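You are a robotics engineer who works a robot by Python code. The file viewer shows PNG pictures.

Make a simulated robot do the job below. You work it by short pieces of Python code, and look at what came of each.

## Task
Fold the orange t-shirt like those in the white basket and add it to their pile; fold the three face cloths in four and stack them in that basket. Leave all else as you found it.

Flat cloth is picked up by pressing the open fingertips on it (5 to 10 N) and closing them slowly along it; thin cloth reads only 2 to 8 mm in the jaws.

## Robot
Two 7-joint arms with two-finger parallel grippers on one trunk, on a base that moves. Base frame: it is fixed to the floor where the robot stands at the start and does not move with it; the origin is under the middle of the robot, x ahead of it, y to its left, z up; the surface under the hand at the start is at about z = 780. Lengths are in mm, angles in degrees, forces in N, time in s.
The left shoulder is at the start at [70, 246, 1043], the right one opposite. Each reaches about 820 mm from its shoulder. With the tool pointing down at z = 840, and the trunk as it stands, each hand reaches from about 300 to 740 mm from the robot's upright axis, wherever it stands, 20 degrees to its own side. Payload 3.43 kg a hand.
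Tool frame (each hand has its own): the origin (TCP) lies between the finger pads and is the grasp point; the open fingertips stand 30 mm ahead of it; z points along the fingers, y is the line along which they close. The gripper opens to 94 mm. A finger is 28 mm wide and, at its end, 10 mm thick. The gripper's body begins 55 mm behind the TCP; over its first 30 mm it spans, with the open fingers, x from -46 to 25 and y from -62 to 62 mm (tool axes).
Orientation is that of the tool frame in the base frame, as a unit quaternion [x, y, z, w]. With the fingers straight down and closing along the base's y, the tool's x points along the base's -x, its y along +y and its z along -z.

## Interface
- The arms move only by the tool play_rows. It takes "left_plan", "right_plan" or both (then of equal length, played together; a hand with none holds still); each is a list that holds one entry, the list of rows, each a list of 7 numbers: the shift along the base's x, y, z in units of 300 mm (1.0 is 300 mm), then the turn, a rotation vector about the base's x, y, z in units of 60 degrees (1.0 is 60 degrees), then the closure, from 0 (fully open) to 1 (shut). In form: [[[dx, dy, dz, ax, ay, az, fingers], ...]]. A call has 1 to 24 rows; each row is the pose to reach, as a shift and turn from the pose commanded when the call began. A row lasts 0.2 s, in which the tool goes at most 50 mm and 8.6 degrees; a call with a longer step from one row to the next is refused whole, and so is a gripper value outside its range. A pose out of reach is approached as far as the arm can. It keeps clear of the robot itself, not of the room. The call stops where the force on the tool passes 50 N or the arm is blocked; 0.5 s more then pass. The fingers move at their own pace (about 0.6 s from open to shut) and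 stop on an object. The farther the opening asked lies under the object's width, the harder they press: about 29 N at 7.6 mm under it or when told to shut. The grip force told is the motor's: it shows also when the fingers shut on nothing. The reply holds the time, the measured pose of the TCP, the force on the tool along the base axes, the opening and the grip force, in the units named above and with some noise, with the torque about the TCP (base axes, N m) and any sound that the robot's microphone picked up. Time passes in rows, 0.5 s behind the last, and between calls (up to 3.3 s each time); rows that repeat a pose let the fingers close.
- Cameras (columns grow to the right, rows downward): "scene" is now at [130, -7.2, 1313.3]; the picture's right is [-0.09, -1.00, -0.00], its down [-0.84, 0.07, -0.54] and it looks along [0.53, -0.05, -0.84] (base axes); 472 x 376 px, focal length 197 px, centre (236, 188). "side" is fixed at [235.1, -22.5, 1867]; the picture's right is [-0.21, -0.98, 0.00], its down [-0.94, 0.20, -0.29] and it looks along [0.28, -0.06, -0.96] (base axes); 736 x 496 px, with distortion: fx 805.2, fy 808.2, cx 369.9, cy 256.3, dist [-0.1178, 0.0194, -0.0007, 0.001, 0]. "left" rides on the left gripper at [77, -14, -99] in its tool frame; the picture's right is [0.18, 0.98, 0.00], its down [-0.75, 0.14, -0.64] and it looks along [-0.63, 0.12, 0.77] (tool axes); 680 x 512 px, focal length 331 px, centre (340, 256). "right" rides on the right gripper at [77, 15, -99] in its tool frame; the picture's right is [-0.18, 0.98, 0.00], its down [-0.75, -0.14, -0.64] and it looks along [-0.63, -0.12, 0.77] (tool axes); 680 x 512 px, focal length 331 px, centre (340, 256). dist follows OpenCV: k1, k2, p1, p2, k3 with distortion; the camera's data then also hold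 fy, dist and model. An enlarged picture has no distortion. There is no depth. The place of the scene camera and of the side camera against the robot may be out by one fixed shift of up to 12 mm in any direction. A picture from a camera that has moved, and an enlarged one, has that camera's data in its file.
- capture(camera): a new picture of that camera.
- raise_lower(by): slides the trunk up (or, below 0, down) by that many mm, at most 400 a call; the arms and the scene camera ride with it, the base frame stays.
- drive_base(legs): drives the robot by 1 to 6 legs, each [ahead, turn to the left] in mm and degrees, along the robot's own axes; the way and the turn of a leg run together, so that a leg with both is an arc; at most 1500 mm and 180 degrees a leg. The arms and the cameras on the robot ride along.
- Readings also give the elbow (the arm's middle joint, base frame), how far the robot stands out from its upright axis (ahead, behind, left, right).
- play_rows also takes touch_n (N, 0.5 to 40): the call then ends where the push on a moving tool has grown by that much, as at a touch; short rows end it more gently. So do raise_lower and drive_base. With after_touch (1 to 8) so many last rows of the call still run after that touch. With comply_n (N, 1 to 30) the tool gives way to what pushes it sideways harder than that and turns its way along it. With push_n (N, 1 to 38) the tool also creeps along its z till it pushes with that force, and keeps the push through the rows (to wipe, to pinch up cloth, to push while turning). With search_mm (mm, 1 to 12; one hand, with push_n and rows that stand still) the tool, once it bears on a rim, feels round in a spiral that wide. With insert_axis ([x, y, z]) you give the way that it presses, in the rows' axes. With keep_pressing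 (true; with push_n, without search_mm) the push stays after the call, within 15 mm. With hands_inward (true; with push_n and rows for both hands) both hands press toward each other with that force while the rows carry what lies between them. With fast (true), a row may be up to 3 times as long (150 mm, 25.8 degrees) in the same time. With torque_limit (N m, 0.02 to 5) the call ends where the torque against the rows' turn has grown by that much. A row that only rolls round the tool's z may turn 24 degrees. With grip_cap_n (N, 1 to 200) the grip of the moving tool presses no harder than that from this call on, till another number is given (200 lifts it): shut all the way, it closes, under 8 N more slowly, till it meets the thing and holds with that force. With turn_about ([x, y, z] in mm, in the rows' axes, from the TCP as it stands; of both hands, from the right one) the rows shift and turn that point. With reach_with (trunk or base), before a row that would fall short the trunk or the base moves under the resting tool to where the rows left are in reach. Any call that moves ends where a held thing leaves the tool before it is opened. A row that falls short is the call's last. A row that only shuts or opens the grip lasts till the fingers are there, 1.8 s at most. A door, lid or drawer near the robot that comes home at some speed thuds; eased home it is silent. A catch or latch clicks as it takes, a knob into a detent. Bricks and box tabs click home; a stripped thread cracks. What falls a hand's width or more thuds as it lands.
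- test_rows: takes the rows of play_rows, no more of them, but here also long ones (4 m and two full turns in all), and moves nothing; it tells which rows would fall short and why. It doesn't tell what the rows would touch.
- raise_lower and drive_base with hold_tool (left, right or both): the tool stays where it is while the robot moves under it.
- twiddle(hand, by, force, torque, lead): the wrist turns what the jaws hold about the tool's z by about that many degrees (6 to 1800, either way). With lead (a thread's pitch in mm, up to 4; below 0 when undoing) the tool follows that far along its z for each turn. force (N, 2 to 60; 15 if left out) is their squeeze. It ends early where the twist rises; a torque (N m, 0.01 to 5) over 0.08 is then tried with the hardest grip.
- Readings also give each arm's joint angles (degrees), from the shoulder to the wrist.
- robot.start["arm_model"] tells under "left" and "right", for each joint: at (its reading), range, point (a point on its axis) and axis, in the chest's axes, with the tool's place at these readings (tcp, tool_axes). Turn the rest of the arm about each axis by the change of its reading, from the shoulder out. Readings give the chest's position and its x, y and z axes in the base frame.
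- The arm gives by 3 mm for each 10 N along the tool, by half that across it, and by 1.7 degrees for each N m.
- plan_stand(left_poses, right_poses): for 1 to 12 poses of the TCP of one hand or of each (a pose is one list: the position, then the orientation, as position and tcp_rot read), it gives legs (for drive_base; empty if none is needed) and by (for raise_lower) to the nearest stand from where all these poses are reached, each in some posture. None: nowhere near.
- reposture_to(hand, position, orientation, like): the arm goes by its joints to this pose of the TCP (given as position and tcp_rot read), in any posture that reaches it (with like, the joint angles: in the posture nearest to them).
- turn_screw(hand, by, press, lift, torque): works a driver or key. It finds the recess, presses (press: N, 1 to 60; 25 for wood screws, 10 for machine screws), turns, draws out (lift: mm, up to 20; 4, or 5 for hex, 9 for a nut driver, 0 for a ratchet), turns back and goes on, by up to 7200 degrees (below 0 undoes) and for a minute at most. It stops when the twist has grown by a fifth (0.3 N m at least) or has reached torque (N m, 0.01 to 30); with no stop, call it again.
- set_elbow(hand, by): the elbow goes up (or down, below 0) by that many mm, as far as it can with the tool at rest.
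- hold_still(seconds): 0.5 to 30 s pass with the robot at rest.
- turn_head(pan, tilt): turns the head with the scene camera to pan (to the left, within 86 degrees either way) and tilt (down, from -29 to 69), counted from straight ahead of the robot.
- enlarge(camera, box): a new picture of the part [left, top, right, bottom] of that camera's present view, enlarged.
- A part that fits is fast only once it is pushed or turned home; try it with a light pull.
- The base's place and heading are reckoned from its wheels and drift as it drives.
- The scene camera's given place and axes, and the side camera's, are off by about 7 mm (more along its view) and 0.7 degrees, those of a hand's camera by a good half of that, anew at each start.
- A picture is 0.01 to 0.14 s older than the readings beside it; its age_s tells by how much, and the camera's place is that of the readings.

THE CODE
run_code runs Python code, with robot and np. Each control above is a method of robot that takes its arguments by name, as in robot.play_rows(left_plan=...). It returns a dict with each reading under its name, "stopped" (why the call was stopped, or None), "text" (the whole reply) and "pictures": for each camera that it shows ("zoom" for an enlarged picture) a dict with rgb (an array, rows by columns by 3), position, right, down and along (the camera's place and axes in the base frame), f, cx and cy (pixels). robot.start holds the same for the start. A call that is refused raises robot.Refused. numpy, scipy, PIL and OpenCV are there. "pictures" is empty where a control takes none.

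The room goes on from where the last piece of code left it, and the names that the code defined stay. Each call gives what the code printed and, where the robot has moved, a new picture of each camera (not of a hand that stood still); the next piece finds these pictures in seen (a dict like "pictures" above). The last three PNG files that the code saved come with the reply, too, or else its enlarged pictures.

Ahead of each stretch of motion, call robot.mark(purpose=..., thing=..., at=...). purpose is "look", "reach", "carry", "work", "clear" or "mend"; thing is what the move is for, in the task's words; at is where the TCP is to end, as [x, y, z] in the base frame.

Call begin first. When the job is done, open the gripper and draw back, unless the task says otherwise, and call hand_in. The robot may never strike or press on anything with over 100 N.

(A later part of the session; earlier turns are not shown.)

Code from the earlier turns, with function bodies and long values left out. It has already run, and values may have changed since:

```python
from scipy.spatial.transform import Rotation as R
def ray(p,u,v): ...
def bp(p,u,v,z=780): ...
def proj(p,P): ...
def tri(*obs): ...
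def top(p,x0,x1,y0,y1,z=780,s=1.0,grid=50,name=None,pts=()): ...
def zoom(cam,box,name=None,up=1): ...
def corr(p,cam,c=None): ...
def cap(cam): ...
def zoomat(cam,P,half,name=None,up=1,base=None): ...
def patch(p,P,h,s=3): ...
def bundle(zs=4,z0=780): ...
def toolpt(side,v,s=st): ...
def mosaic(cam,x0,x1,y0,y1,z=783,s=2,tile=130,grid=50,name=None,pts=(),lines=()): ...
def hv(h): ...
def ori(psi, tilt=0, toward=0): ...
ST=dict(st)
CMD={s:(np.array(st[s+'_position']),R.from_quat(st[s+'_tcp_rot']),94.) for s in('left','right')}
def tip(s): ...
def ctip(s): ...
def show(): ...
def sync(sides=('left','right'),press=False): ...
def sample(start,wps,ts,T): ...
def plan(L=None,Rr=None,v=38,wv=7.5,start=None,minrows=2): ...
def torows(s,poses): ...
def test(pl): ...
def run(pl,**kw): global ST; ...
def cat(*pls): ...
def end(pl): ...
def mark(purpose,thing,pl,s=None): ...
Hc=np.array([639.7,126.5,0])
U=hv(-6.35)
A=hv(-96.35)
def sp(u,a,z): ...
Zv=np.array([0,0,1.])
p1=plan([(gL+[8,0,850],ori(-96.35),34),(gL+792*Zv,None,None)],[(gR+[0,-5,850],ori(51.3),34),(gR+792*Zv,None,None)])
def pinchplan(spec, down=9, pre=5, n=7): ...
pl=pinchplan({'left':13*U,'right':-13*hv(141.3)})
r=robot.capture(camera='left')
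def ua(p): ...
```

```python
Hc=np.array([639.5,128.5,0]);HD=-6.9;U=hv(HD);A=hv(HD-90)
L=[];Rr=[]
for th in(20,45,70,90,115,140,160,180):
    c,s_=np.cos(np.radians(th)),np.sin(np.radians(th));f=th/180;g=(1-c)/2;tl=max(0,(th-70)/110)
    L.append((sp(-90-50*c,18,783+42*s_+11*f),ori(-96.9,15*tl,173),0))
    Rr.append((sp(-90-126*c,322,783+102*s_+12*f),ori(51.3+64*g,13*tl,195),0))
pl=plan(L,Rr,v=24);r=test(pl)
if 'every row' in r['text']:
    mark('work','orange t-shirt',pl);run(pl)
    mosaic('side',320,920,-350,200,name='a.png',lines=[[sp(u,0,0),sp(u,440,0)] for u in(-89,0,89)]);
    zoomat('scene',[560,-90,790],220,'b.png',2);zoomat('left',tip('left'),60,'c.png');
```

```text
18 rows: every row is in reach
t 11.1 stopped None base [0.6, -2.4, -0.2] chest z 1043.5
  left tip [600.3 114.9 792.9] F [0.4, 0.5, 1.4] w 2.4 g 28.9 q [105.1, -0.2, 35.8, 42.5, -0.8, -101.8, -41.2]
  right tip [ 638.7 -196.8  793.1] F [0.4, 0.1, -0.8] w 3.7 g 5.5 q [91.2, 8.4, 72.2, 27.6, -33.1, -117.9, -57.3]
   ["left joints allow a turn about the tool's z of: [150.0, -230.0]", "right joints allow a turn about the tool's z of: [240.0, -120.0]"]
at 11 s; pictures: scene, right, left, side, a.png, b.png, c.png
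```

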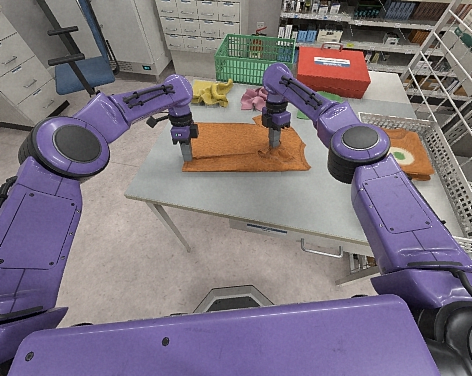

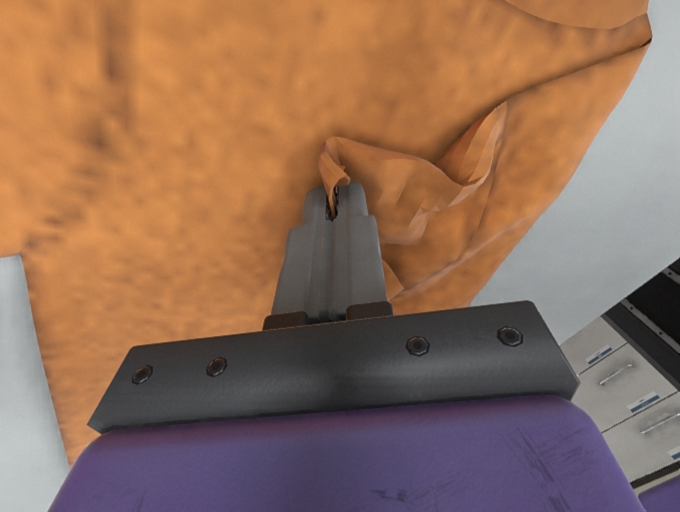

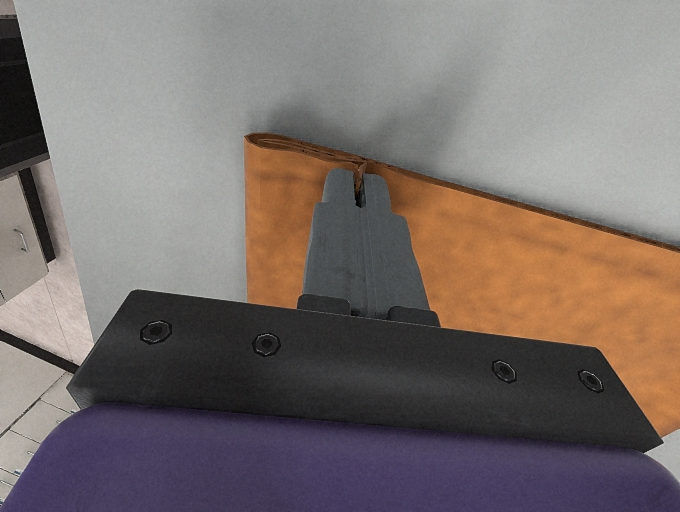

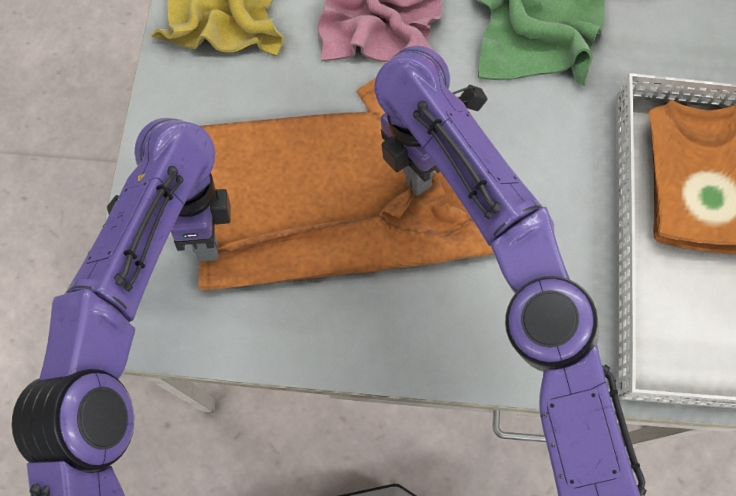

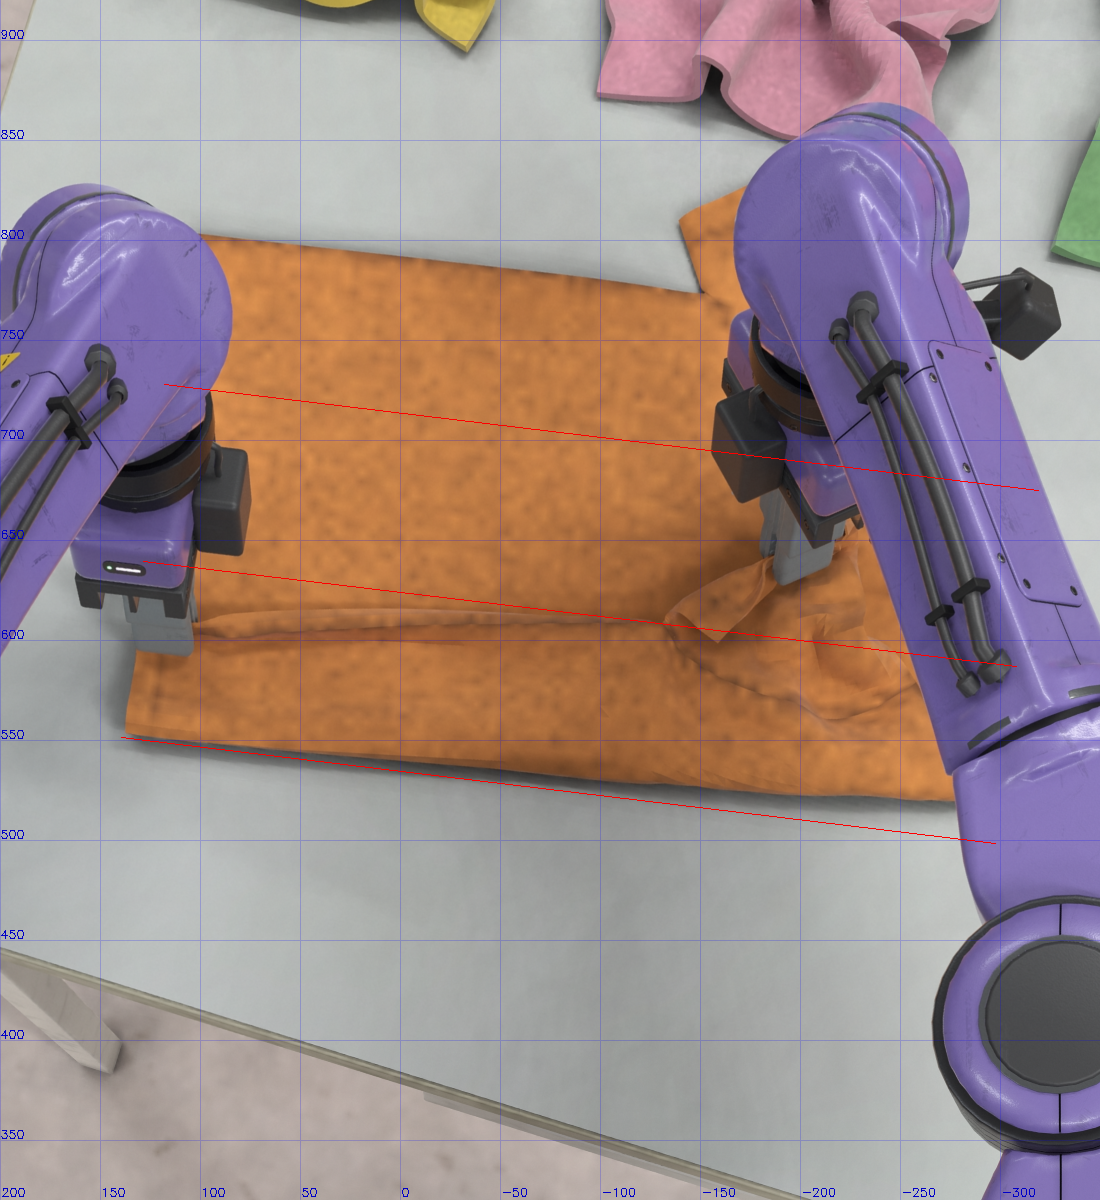

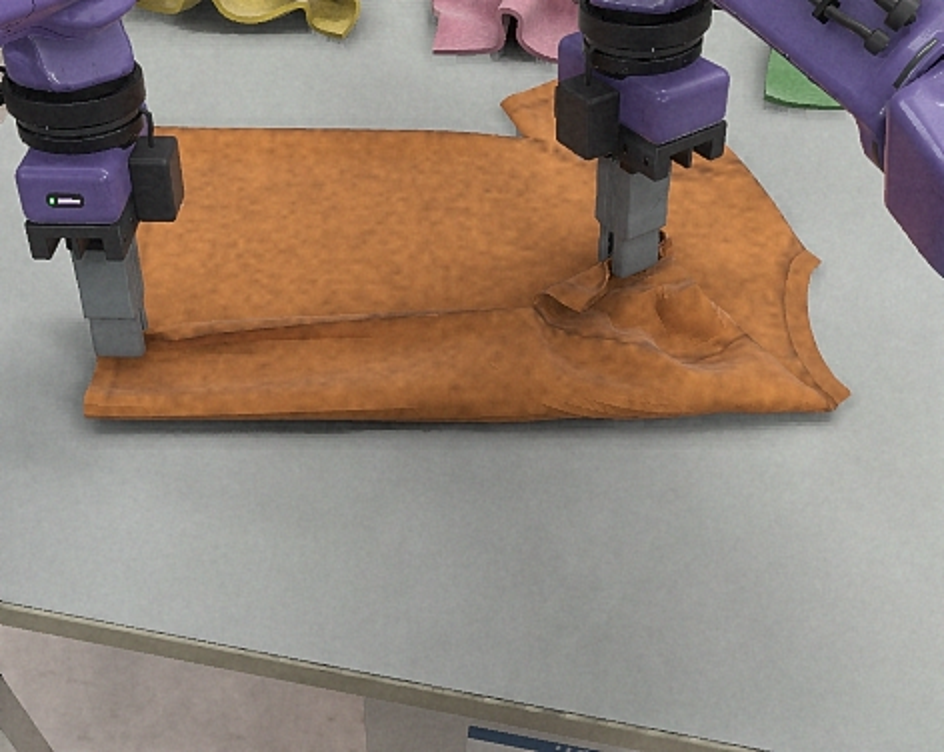

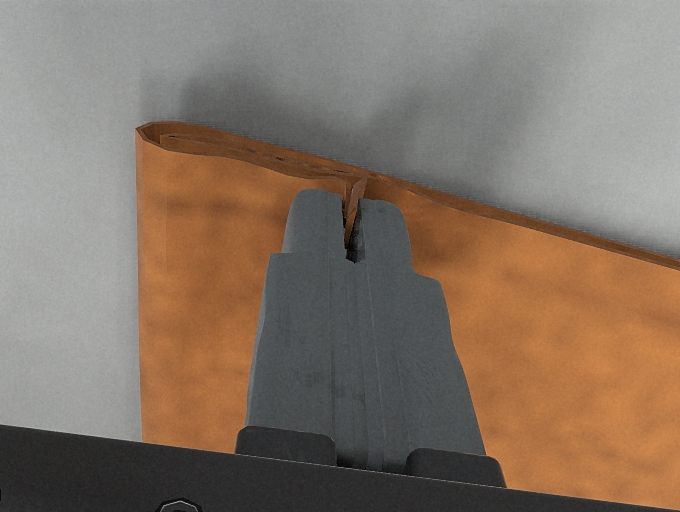

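```python
L=[(sp(-55,19,812),ori(-96.9,10,173),0),(sp(-75,19,826),ori(-96.9,5,173),0),(sp(-90,19,828),ori(-96.9,2,173),0),(sp(-98,19,823),ori(-96.9),0)]
Rr=[(sp(-5,322,845),ori(105,9,190),0),(sp(-55,322,890),ori(93,4,185),0),(sp(-88,322,903),ori(85),0),(sp(-112,322,886),ori(80),0)]
a=plan(L,Rr,v=28)
L=[(sp(-88,18,826),ori(-96.9,2,173),0),(sp(-72,18,815),ori(-96.9,7,173),0),(sp(-54,18,801),ori(-96.9,12,173),0),(sp(-41,18,793),ori(-96.9,15,173),0)]
Rr=[(sp(-88,322,893),ori(84),0),(sp(-48,322,863),ori(93,5,185),0),(sp(-2,322,818),ori(105,10,190),0),(sp(34,322,795),ori(113,13,195),0)]
b=plan(L,Rr,v=22,start=end(a));pl=cat(a,b);r=test(pl)
if 'every row' in r['text']:
    mark('mend','orange t-shirt',pl);run(pl)
    mosaic('side',420,920,-350,200,name='a.png',lines=[[sp(u,0,0),sp(u,440,0)] for u in(-89,0,89)]);
    zoomat('scene',[560,-90,790],190,'b.png',2);
```

```text
21 rows: every row is in reach
t 15.9 stopped None base [0.6, -2.4, -0.2] chest z 1043.1
  left tip [599.4 115.4 791.6] F [0.4, 0.3, 1.5] w 2.6 g 28.3 q [105.6, 0.0, 35.1, 43.3, -0.3, -100.9, -41.6]
  right tip [ 636.9 -196.5  793.4] F [-0.4, 0.5, -0.1] w 3.5 g 4.9 q [91.8, 9.9, 72.0, 30.7, -33.4, -117.0, -54.2]
   ["left joints allow a turn about the tool's z of: [150.0, -230.0]", "right joints allow a turn about the tool's z of: [240.0, -120.0]"]
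at 16 s; pictures: scene, side, a.png, b.png
```

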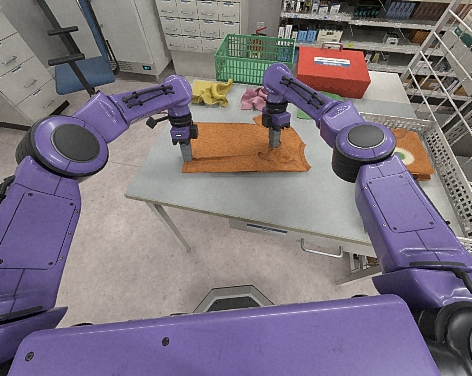

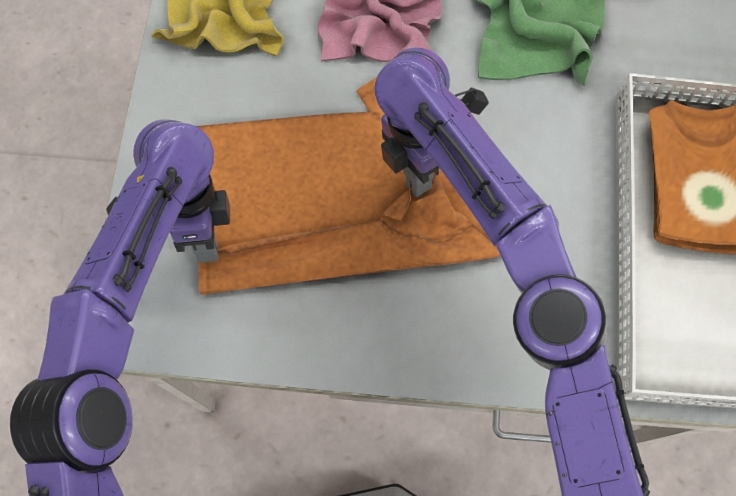

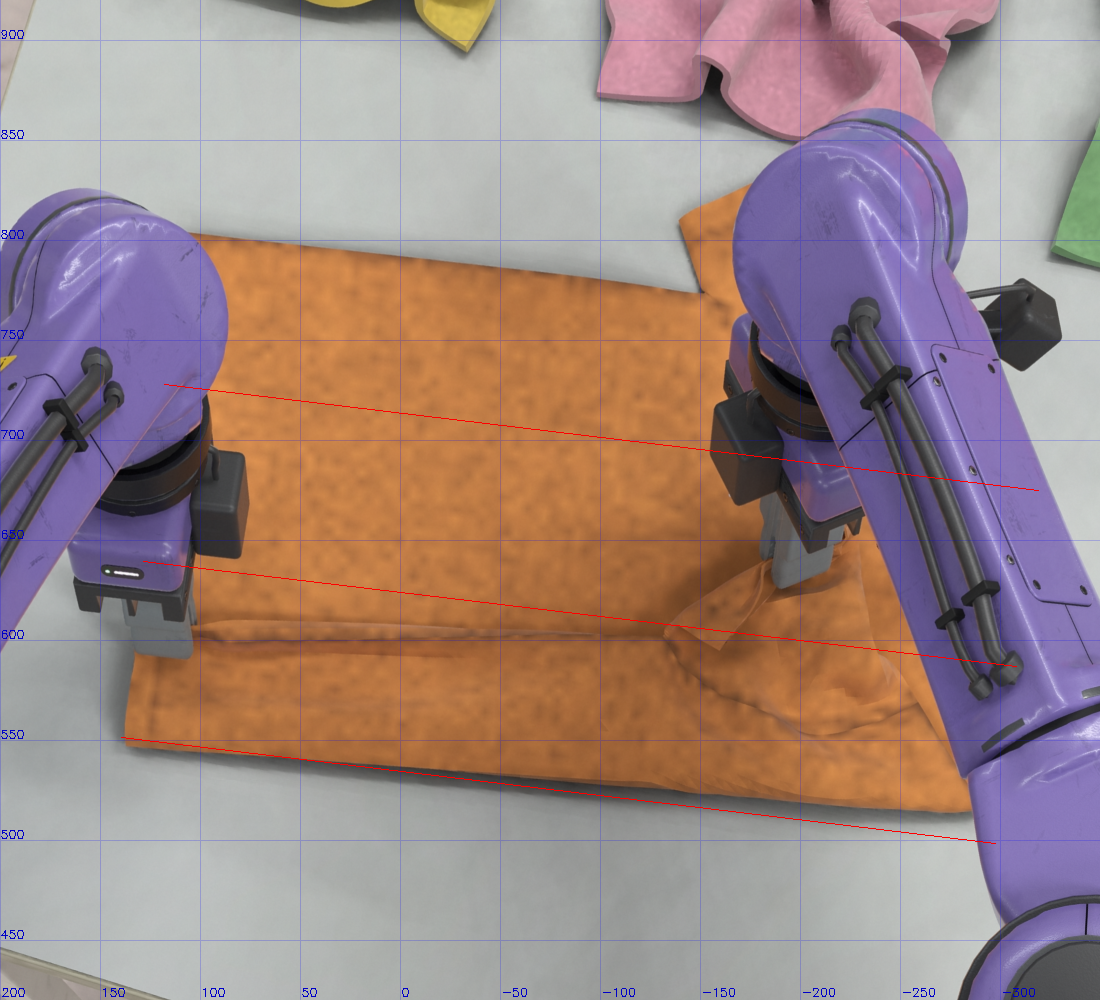

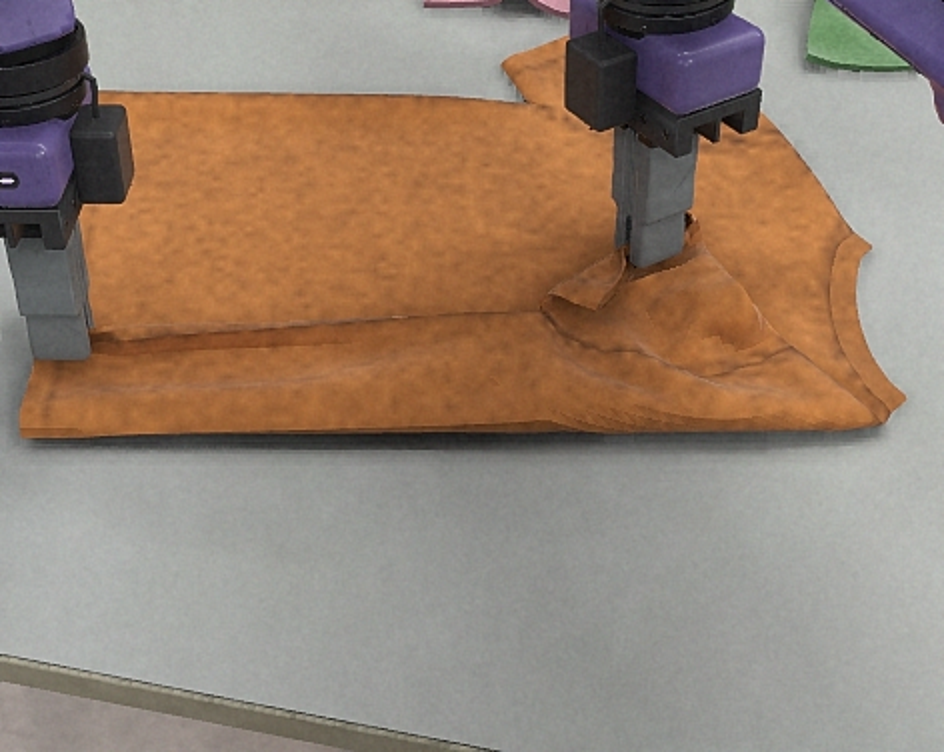

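```python
tl,tr=ctip('left'),ctip('right');d=hv(23)
a=plan([(tl+15*U+1*Zv,ori(-96.9,12,173),34)],[(tr+15*d+1*Zv,ori(113,10,195),34)],minrows=4)
b=plan([(tl+42*U+5*Zv,ori(-96.9,5,173),34),(tl+48*U+[0,-6,50],ori(-96.9),34)],[(tr+42*d+5*Zv,ori(114,4,195),34),(tr+42*d+60*Zv,ori(115),34)],v=18,start=end(a))
pl=cat(a,b);r=test(pl)
if 'every row' in r['text']:
    mark('clear','orange t-shirt',pl);run(pl)
    mosaic('side',420,920,-350,200,name='a.png',lines=[[sp(u,0,0),sp(u,440,0)] for u in(-89,0,89)]);
    zoomat('scene',[560,-90,790],190,'b.png',2);
    mosaic('scene',420,920,-350,200,name='c.png',lines=[[sp(u,0,0),sp(u,440,0)] for u in(-89,0,89)]);
```

```text
11 rows: every row is in reach
t 18.6 stopped None base [0.6, -2.4, -0.2] chest z 1043.7
  left tip [647.3 103.5 841.5] F [0.2, 0.0, -1.2] w 34.6 g 0.1 q [113.7, 0.2, 34.0, 48.3, -7.6, -86.0, -45.8]
  right tip [ 676.2 -180.5  852.7] F [0.0, 0.3, -0.5] w 33.6 g 0.0 q [98.8, 12.6, 71.9, 36.8, -38.2, -106.0, -58.8]
   ["left joints allow a turn about the tool's z of: [140.0, -230.0]", "right joints allow a turn about the tool's z of: [250.0, -120.0]"]
at 19 s; pictures: scene, right, left, side, a.png, b.png, c.png
```

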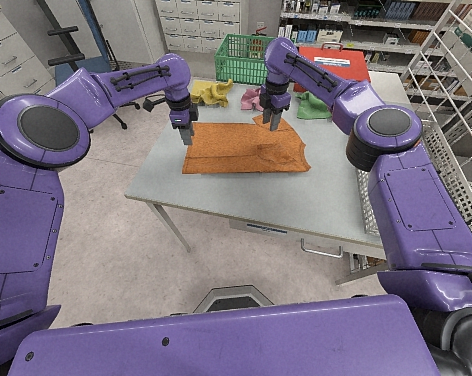

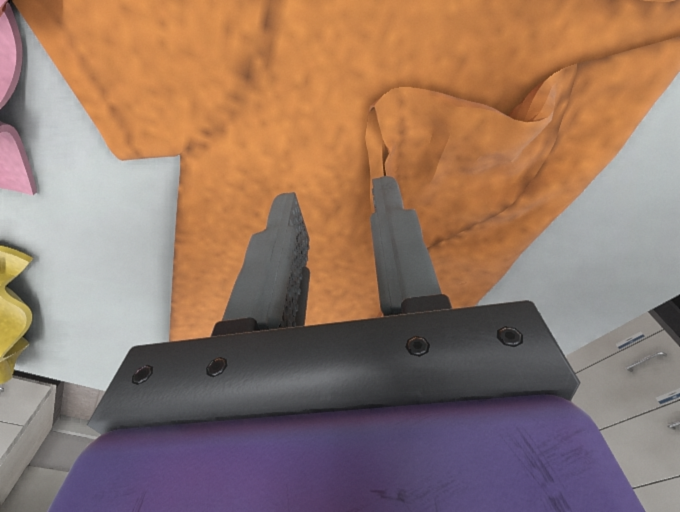

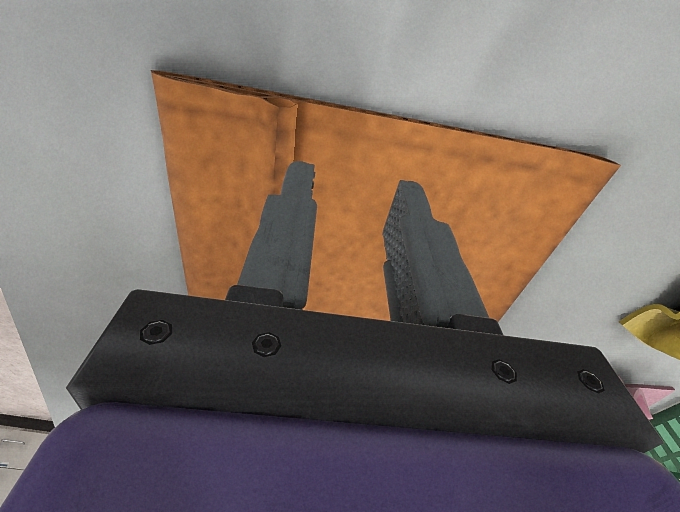

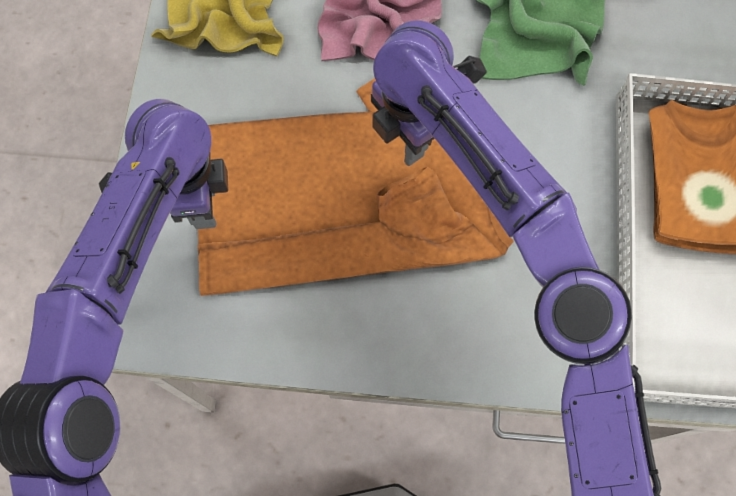

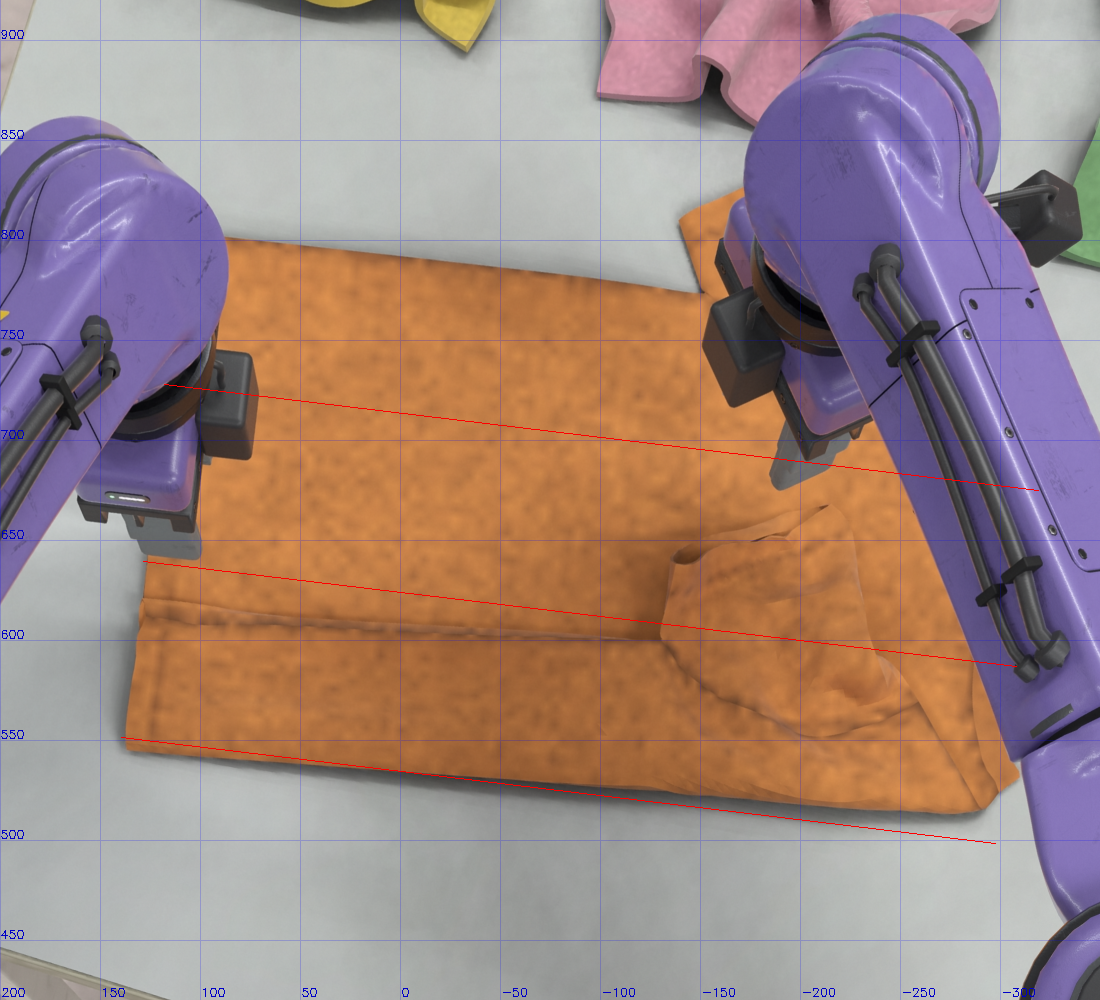

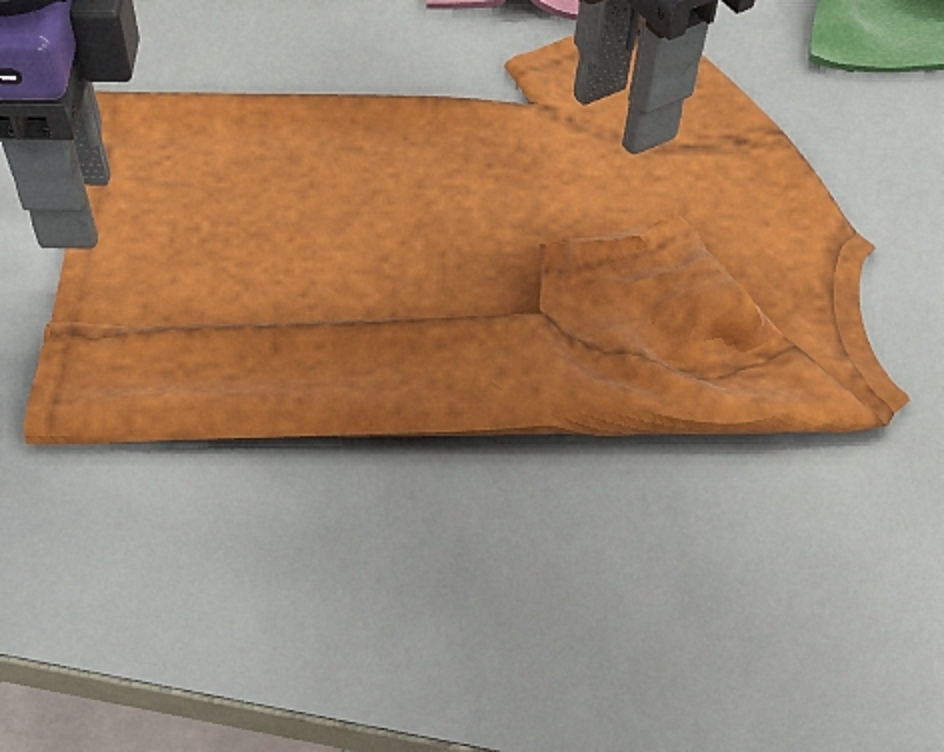

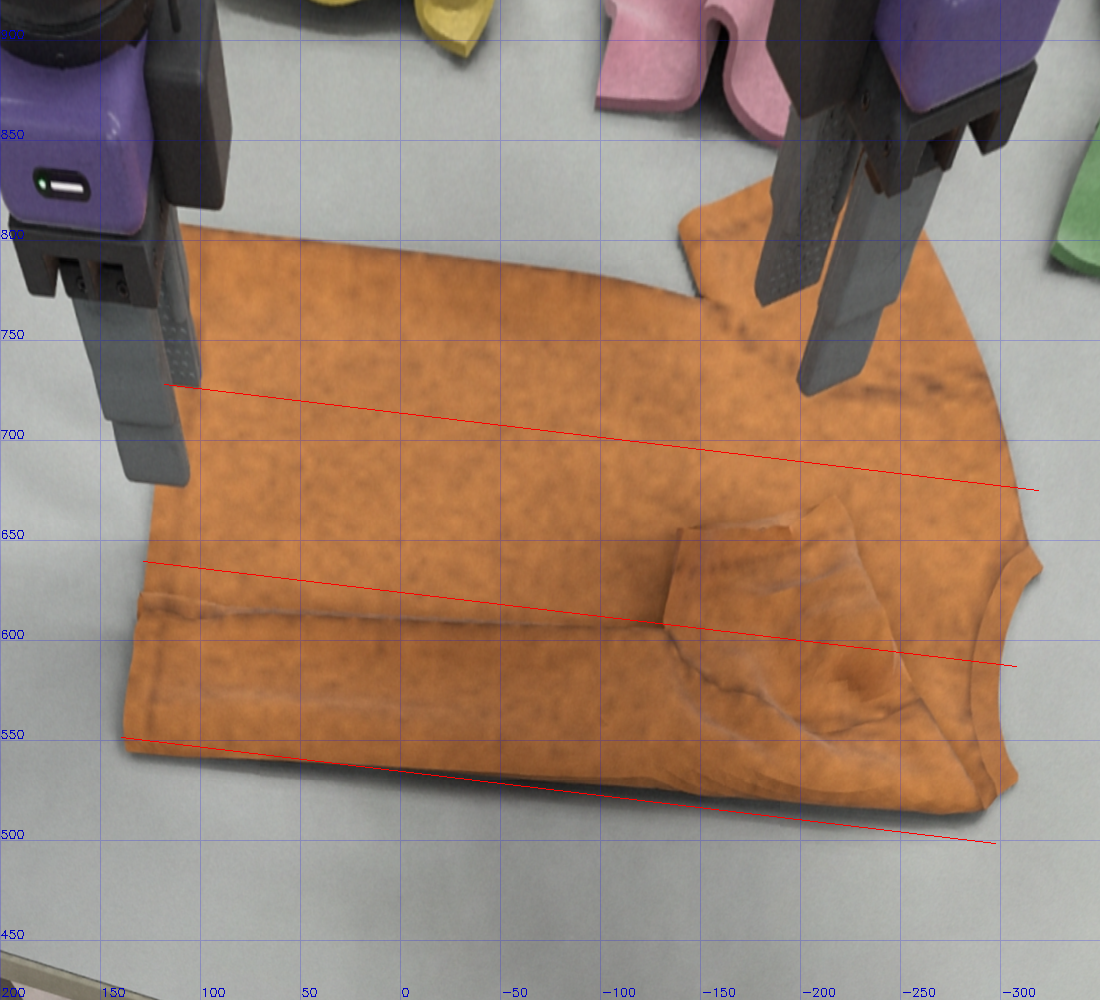

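```python
def testat(base,L=None,Rr=None,quiet=False):
    x0,y0,h0=ST['robot x, y, heading'];x,y,h=base;Rz=R.from_euler('z',h0-h,degrees=True);pl={}
    for s,W in(('left',L),('right',Rr)):
        if W: pl[s]=[(Rz.apply(np.array(p)-q.apply([0,0,30])-[x,y,0])+[x0,y0,0],Rz*q,w) for p,q,w in W]
    r=robot.test_rows(**{s+'_plan':[torows(s,v)] for s,v in pl.items()})
    if not quiet: print(base,r['text'])
    return r['text']
Ls=[(sp(151,17,783),ori(-97),34),(sp(90,17,825),ori(-97),0),(sp(41,17,793),ori(-97,30,-7),0),(sp(-10,17,860),ori(-97),34),(sp(-60,200,860),ori(-50),34),(sp(-60,410,840),ori(-7),34),(sp(-60,410,783),ori(-7),34),
 (sp(-60,310,890),ori(-7),0),(sp(-60,220,965),ori(-7),0),(sp(-60,120,890),ori(-7),0),(sp(-60,35,800),ori(-7,10,-97),0)]
Rs=[(sp(228,305,783),ori(115),34),(sp(90,305,890),ori(83),0),(sp(-30,305,800),ori(51,30,-30),0),(sp(-20,380,860),ori(100),34),(sp(70,410,860),ori(150),34),(sp(70,410,840),ori(173),34),(sp(70,410,783),ori(173),34),
 (sp(70,310,890),ori(173),0),(sp(70,220,965),ori(173),0),(sp(70,120,890),ori(173),0),(sp(70,35,800),ori(173,10,-97),0)]
for b in[(150,-3,0),(175,-3,0),(200,-3,0),(175,-12,-6)]: testat(b,Ls,Rs)
pL=cap('left');pR=cap('right')
```

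```text
(150, -3, 0) left hand would fall short: row 6, 7, 8 (row 6: joint 2 at its end (1 is at the shoulder); short by 48.0 mm and 10.0 degrees; another posture of the arm reaches the last pose; with reach_with the robot looks for a place from which the rows are in reach)
(175, -3, 0) left hand would fall short: row 6, 7, 8 (row 6: joint 2 at its end (1 is at the shoulder); short by 53.0 mm and 11.0 degrees; another posture of the arm reaches the last pose; with reach_with the robot looks for a place from which the rows are in reach)
(200, -3, 0) left hand would fall short: row 6, 7, 8 (row 6: joint 2 at its end (1 is at the shoulder); short by 41.0 mm and 8.0 degrees; another posture of the arm reaches the last pose; with reach_with the robot looks for a place from which the rows are in reach)
right hand would fall short: row 4 (row 4: joint 4 at its end (1 is at the shoulder); short by 105.0 mm and 56.0 degrees; another posture of the arm reaches the last pose; with reach_with the robot looks for a place from which the rows are in reach)
(175, -12, -6) right hand would fall short: row 11 (row 11: the arm would meet the robot's body; short by 24.0 mm and 2.0 degrees; no clear posture reaches the last pose from here; it does with the base 100.0 mm ahead and 0.0 to the left; it does with the tool turned by [10.0, -11.0, 2.0] degrees about the base axes; with reach_with the robot looks for a place from which the rows are in reach)
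at 19 s; pictures: scene, side
```

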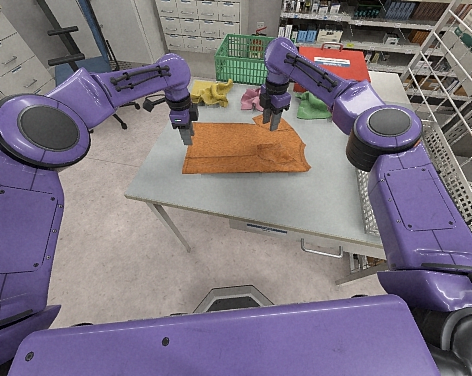

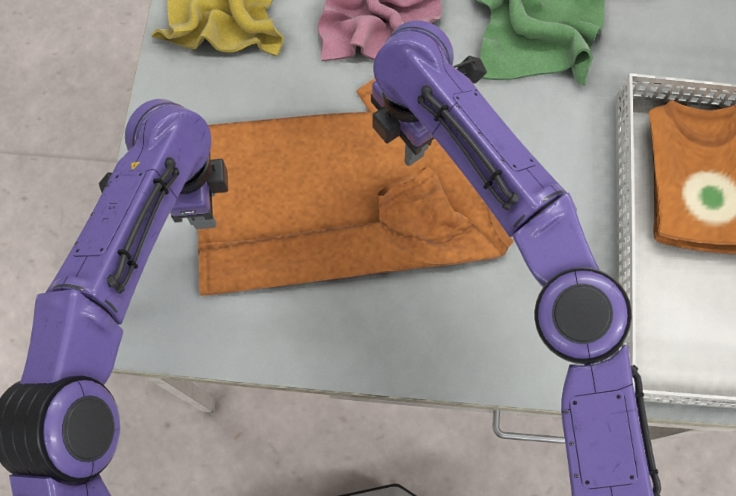

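```python
Rs[-1]=(sp(70,38,800),ori(173),0);Ls[-1]=(sp(-60,38,800),ori(-7),0)
Rs[2]=(sp(-30,305,800),ori(51,20,-30),0);Rs[3]=(sp(20,350,860),ori(100),34)
for d in(160,180,200):
    for h in(-3,-5,-7,-9):
        b=(d,round(-2.4+d*np.radians(h/2)),h);print(b,testat(b,Ls,Rs,True)[:150])
zoom('left',[0,0,340,256],'a.png');
p=seen['side']
```

```text
(160, -7, -3) left hand would fall short: row 6, 7 (row 6: joint 2 at its end (1 is at the shoulder); short by 32.0 mm and 6.0 degrees; another posture of the arm r
(160, -9, -5) left hand would fall short: row 6, 7 (row 6: joint 2 at its end (1 is at the shoulder); short by 9.0 mm and 2.0 degrees; another posture of the arm re
(160, -12, -7) right hand would fall short: row 1 (row 1: the arm is stretched; short by 22.0 mm and 2.0 degrees; no clear posture reaches the last pose from here; i
(160, -15, -9) right hand would fall short: row 1, 11 (row 1: the arm is stretched; short by 48.0 mm and 4.0 degrees; no clear posture reaches the last pose from her
(180, -7, -3) left hand would fall short: row 6, 7 (row 6: joint 2 at its end (1 is at the shoulder); short by 21.0 mm and 4.0 degrees; another posture of the arm r
(180, -10, -5) left hand would fall short: row 6, 7 (row 6: joint 2 at its end (1 is at the shoulder); short by 6.0 mm and 1.0 degrees; another posture of the arm re
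(180, -13, -7) every row is in reach
(180, -17, -9) every row is in reach
(200, -8, -3) left hand would fall short: row 6, 7 (row 6: joint 2 at its end (1 is at the shoulder); short by 19.0 mm and 4.0 degrees; another posture of the arm r
(200, -11, -5) left hand would fall short: row 6, 7 (row 6: joint 2 at its end (1 is at the shoulder); short by 11.0 mm and 2.0 degrees; another posture of the arm r
(200, -15, -7) every row is in reach
(200, -18, -9) every row is in reach
at 19 s; pictures: scene, side, a.png
```

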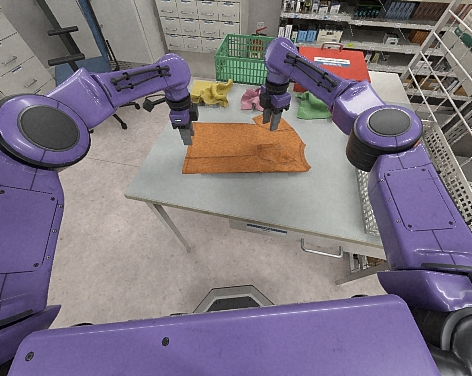

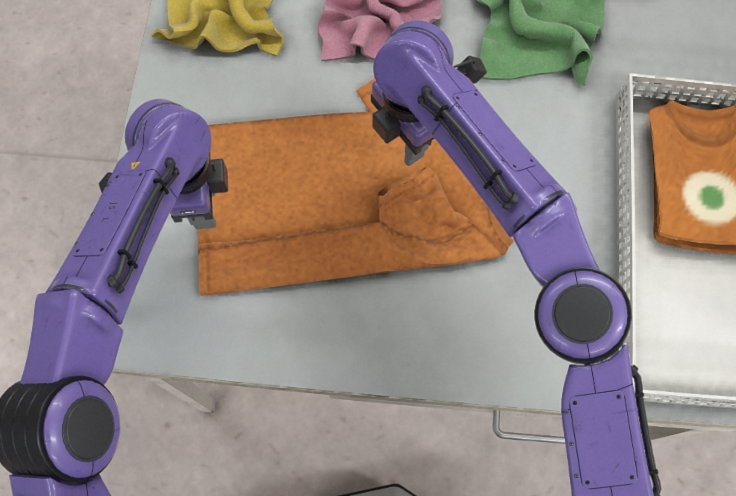

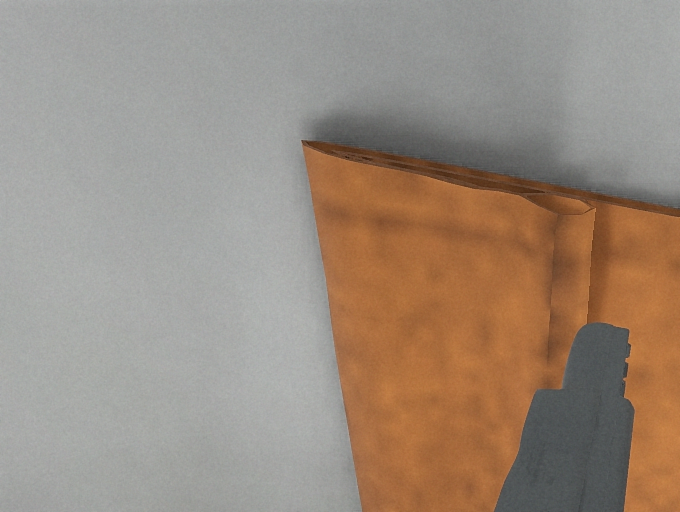

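```python
def drive(legs,**kw):
    global ST
    r=robot.drive_base(legs=legs,**kw);ST={**ST,**r};sync();show();return r
robot.mark(purpose='reach',thing='orange t-shirt',at=[830,-285,883])
drive([[185,-8]])
m1=mosaic('side',420,920,-350,200,name='a.png');
m2=mosaic('scene',420,920,-350,200,name='b.png');
```

```text
t 20.8 stopped None base [187.5, -13.0, -7.8] chest z 1043.7
  left tip [842.4  -2.5 841.3] F [0.8, -0.4, -0.1] w 34.6 g 0.0 q [113.7, 0.2, 33.9, 48.4, -7.6, -85.9, -45.8]
  right tip [ 830.2 -287.9  853.8] F [0.1, 1.3, 0.0] w 33.6 g 0.0 q [99.1, 13.1, 71.7, 37.8, -38.4, -105.5, -58.6]
at 21 s; pictures: scene, right, left, side, a.png, b.png
```

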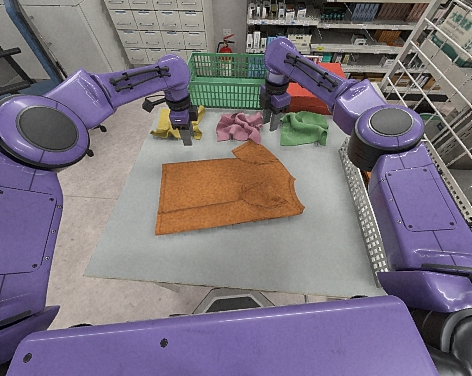

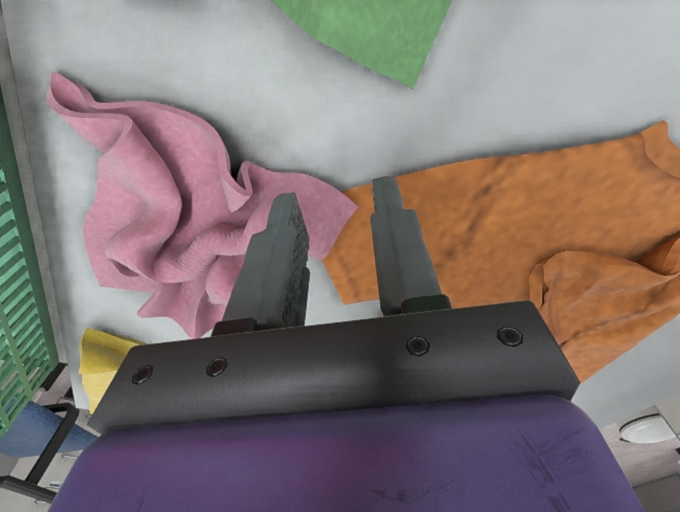

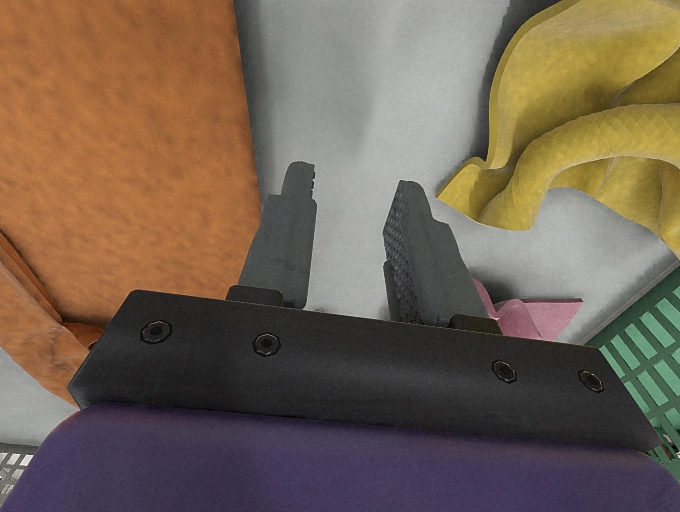

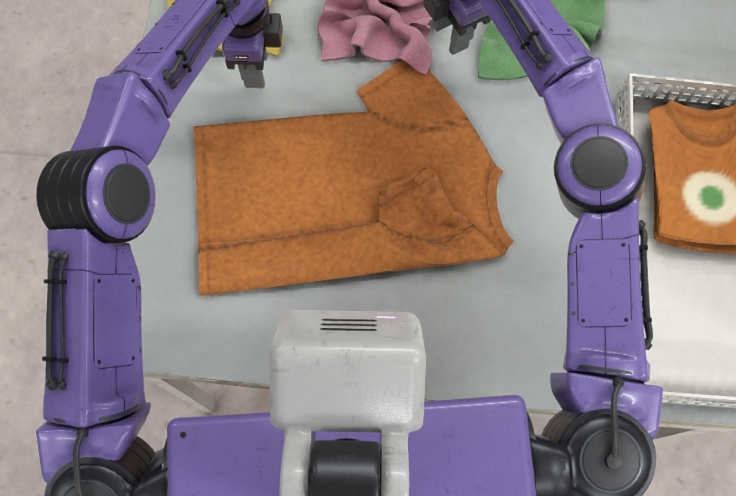

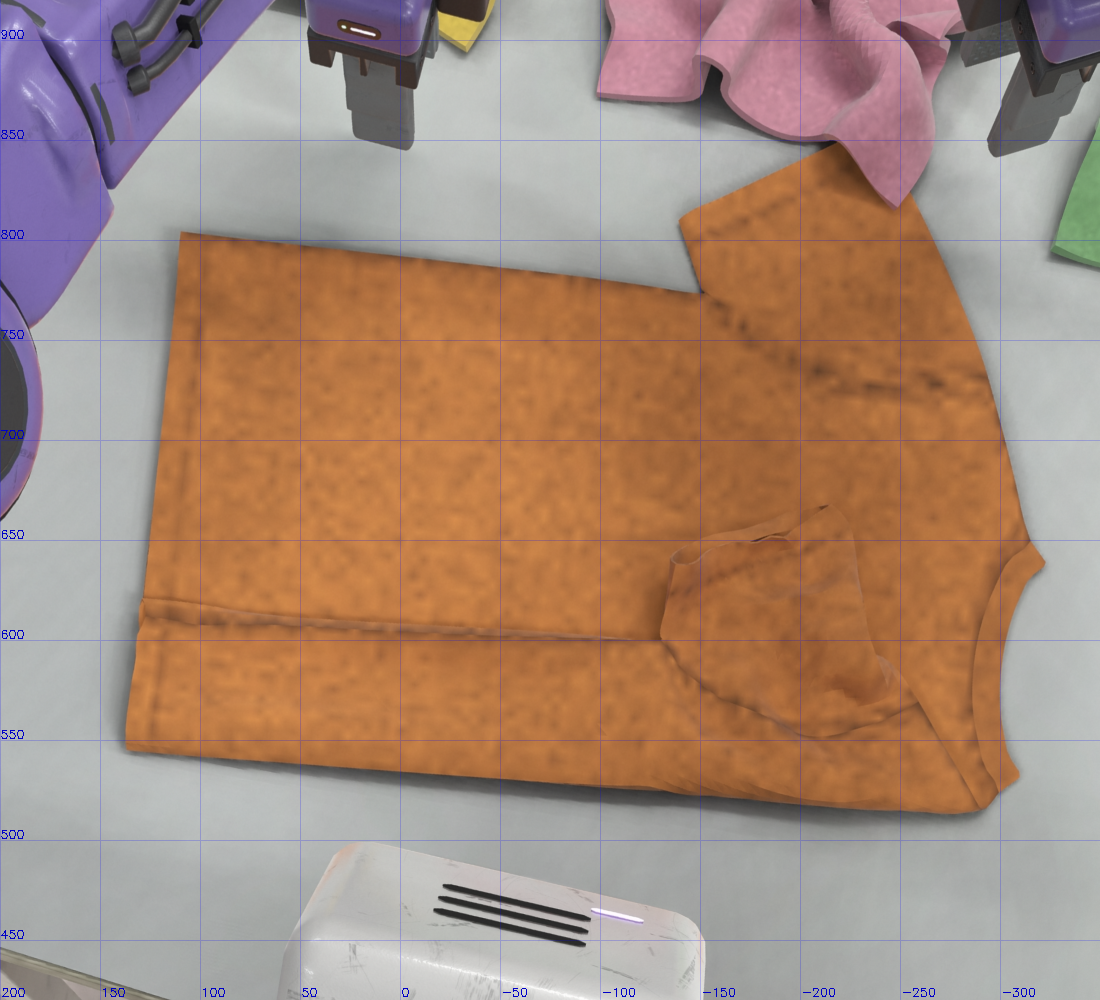

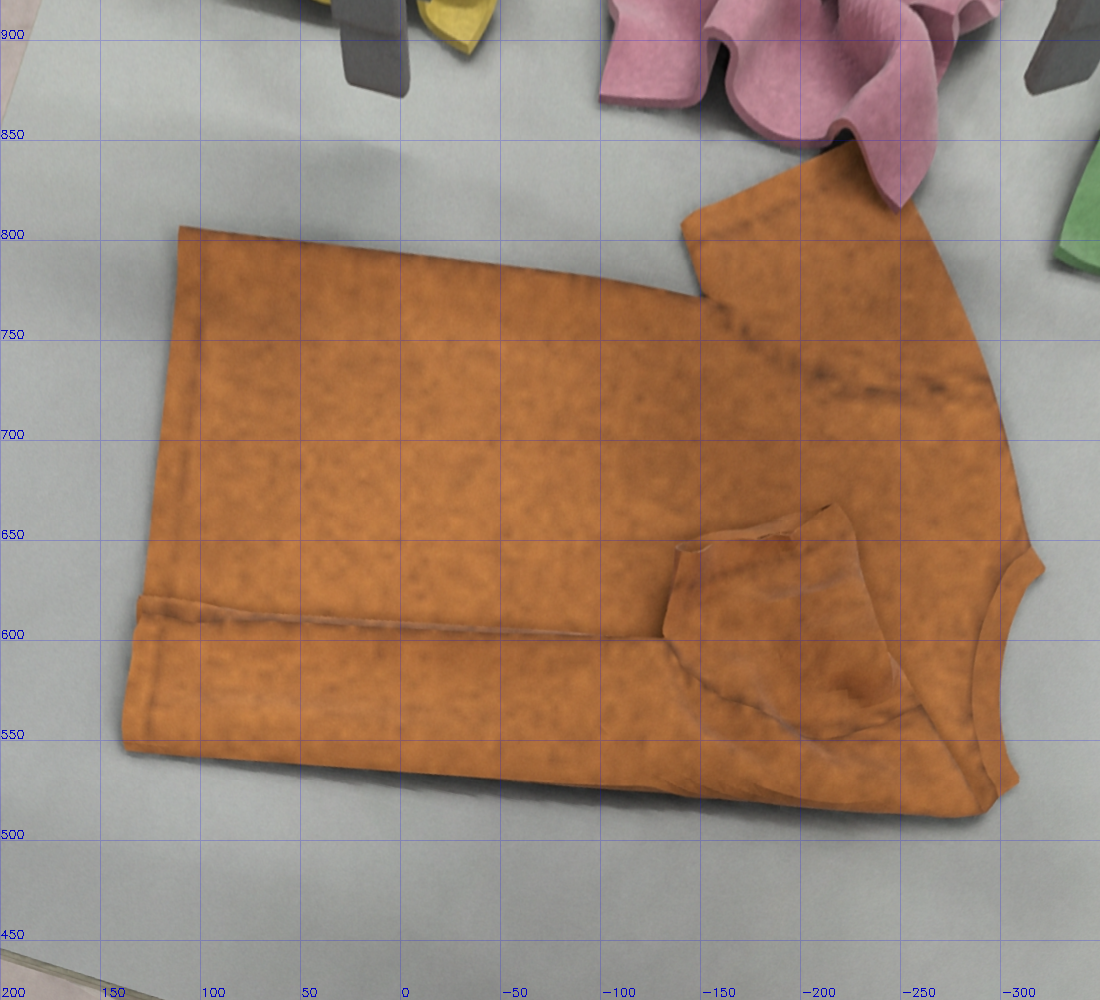

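```python
gL=sp(152,17,0);gR=np.array([829,-181,0])-15*hv(26)
pl=plan([(gL+[5,-8,825],ori(-96.9),34),(gL+793*Zv,None,None)],[(gR+[-3,-5,835],ori(116),34),(gR+792*Zv,None,None)],v=30)
r=test(pl)
if 'every row' in r['text']:
    mark('reach','orange t-shirt',pl);run(pl)
def fingers(s,w=None,z=None):
    p,q,w0=CMD[s];w=w0 if w is None else w;out=[]
    for sg in(1,-1):
        out.append([p+q.apply([x,sg*(w/2+y),30]) for x,y in((14,0),(14,10),(-14,10),(-14,0),(14,0))])
    return out
def handtop(s,name,z=783,h=60):
    t=ctip(s);mosaic(s,t[0]-h,t[0]+h,t[1]-h,t[1]+h,z=z,s=5,tile=2*h,grid=20,name=name,lines=fingers(s))
handtop('left','a.png');handtop('right','b.png')
```

```text
7 rows: every row is in reach
t 22.6 stopped None base [187.5, -13.0, -7.8] chest z 1042.9
  left tip [789.   93.2 792.9] F [1.6, 0.2, 0.8] w 34.6 g 0.1 q [125.7, 14.0, 25.0, 80.9, -17.9, -64.2, -44.6]
  right tip [ 816.  -187.2  791.4] F [0.3, 0.0, -0.1] w 33.6 g 0.2 q [94.9, 6.8, 70.6, 44.6, -43.9, -96.5, -59.1]
   ["left joints allow a turn about the tool's z of: [150.0, -210.0]", "right joints allow a turn about the tool's z of: [250.0, -120.0]"]
at 23 s; pictures: scene, right, left, side, a.png, b.png
```

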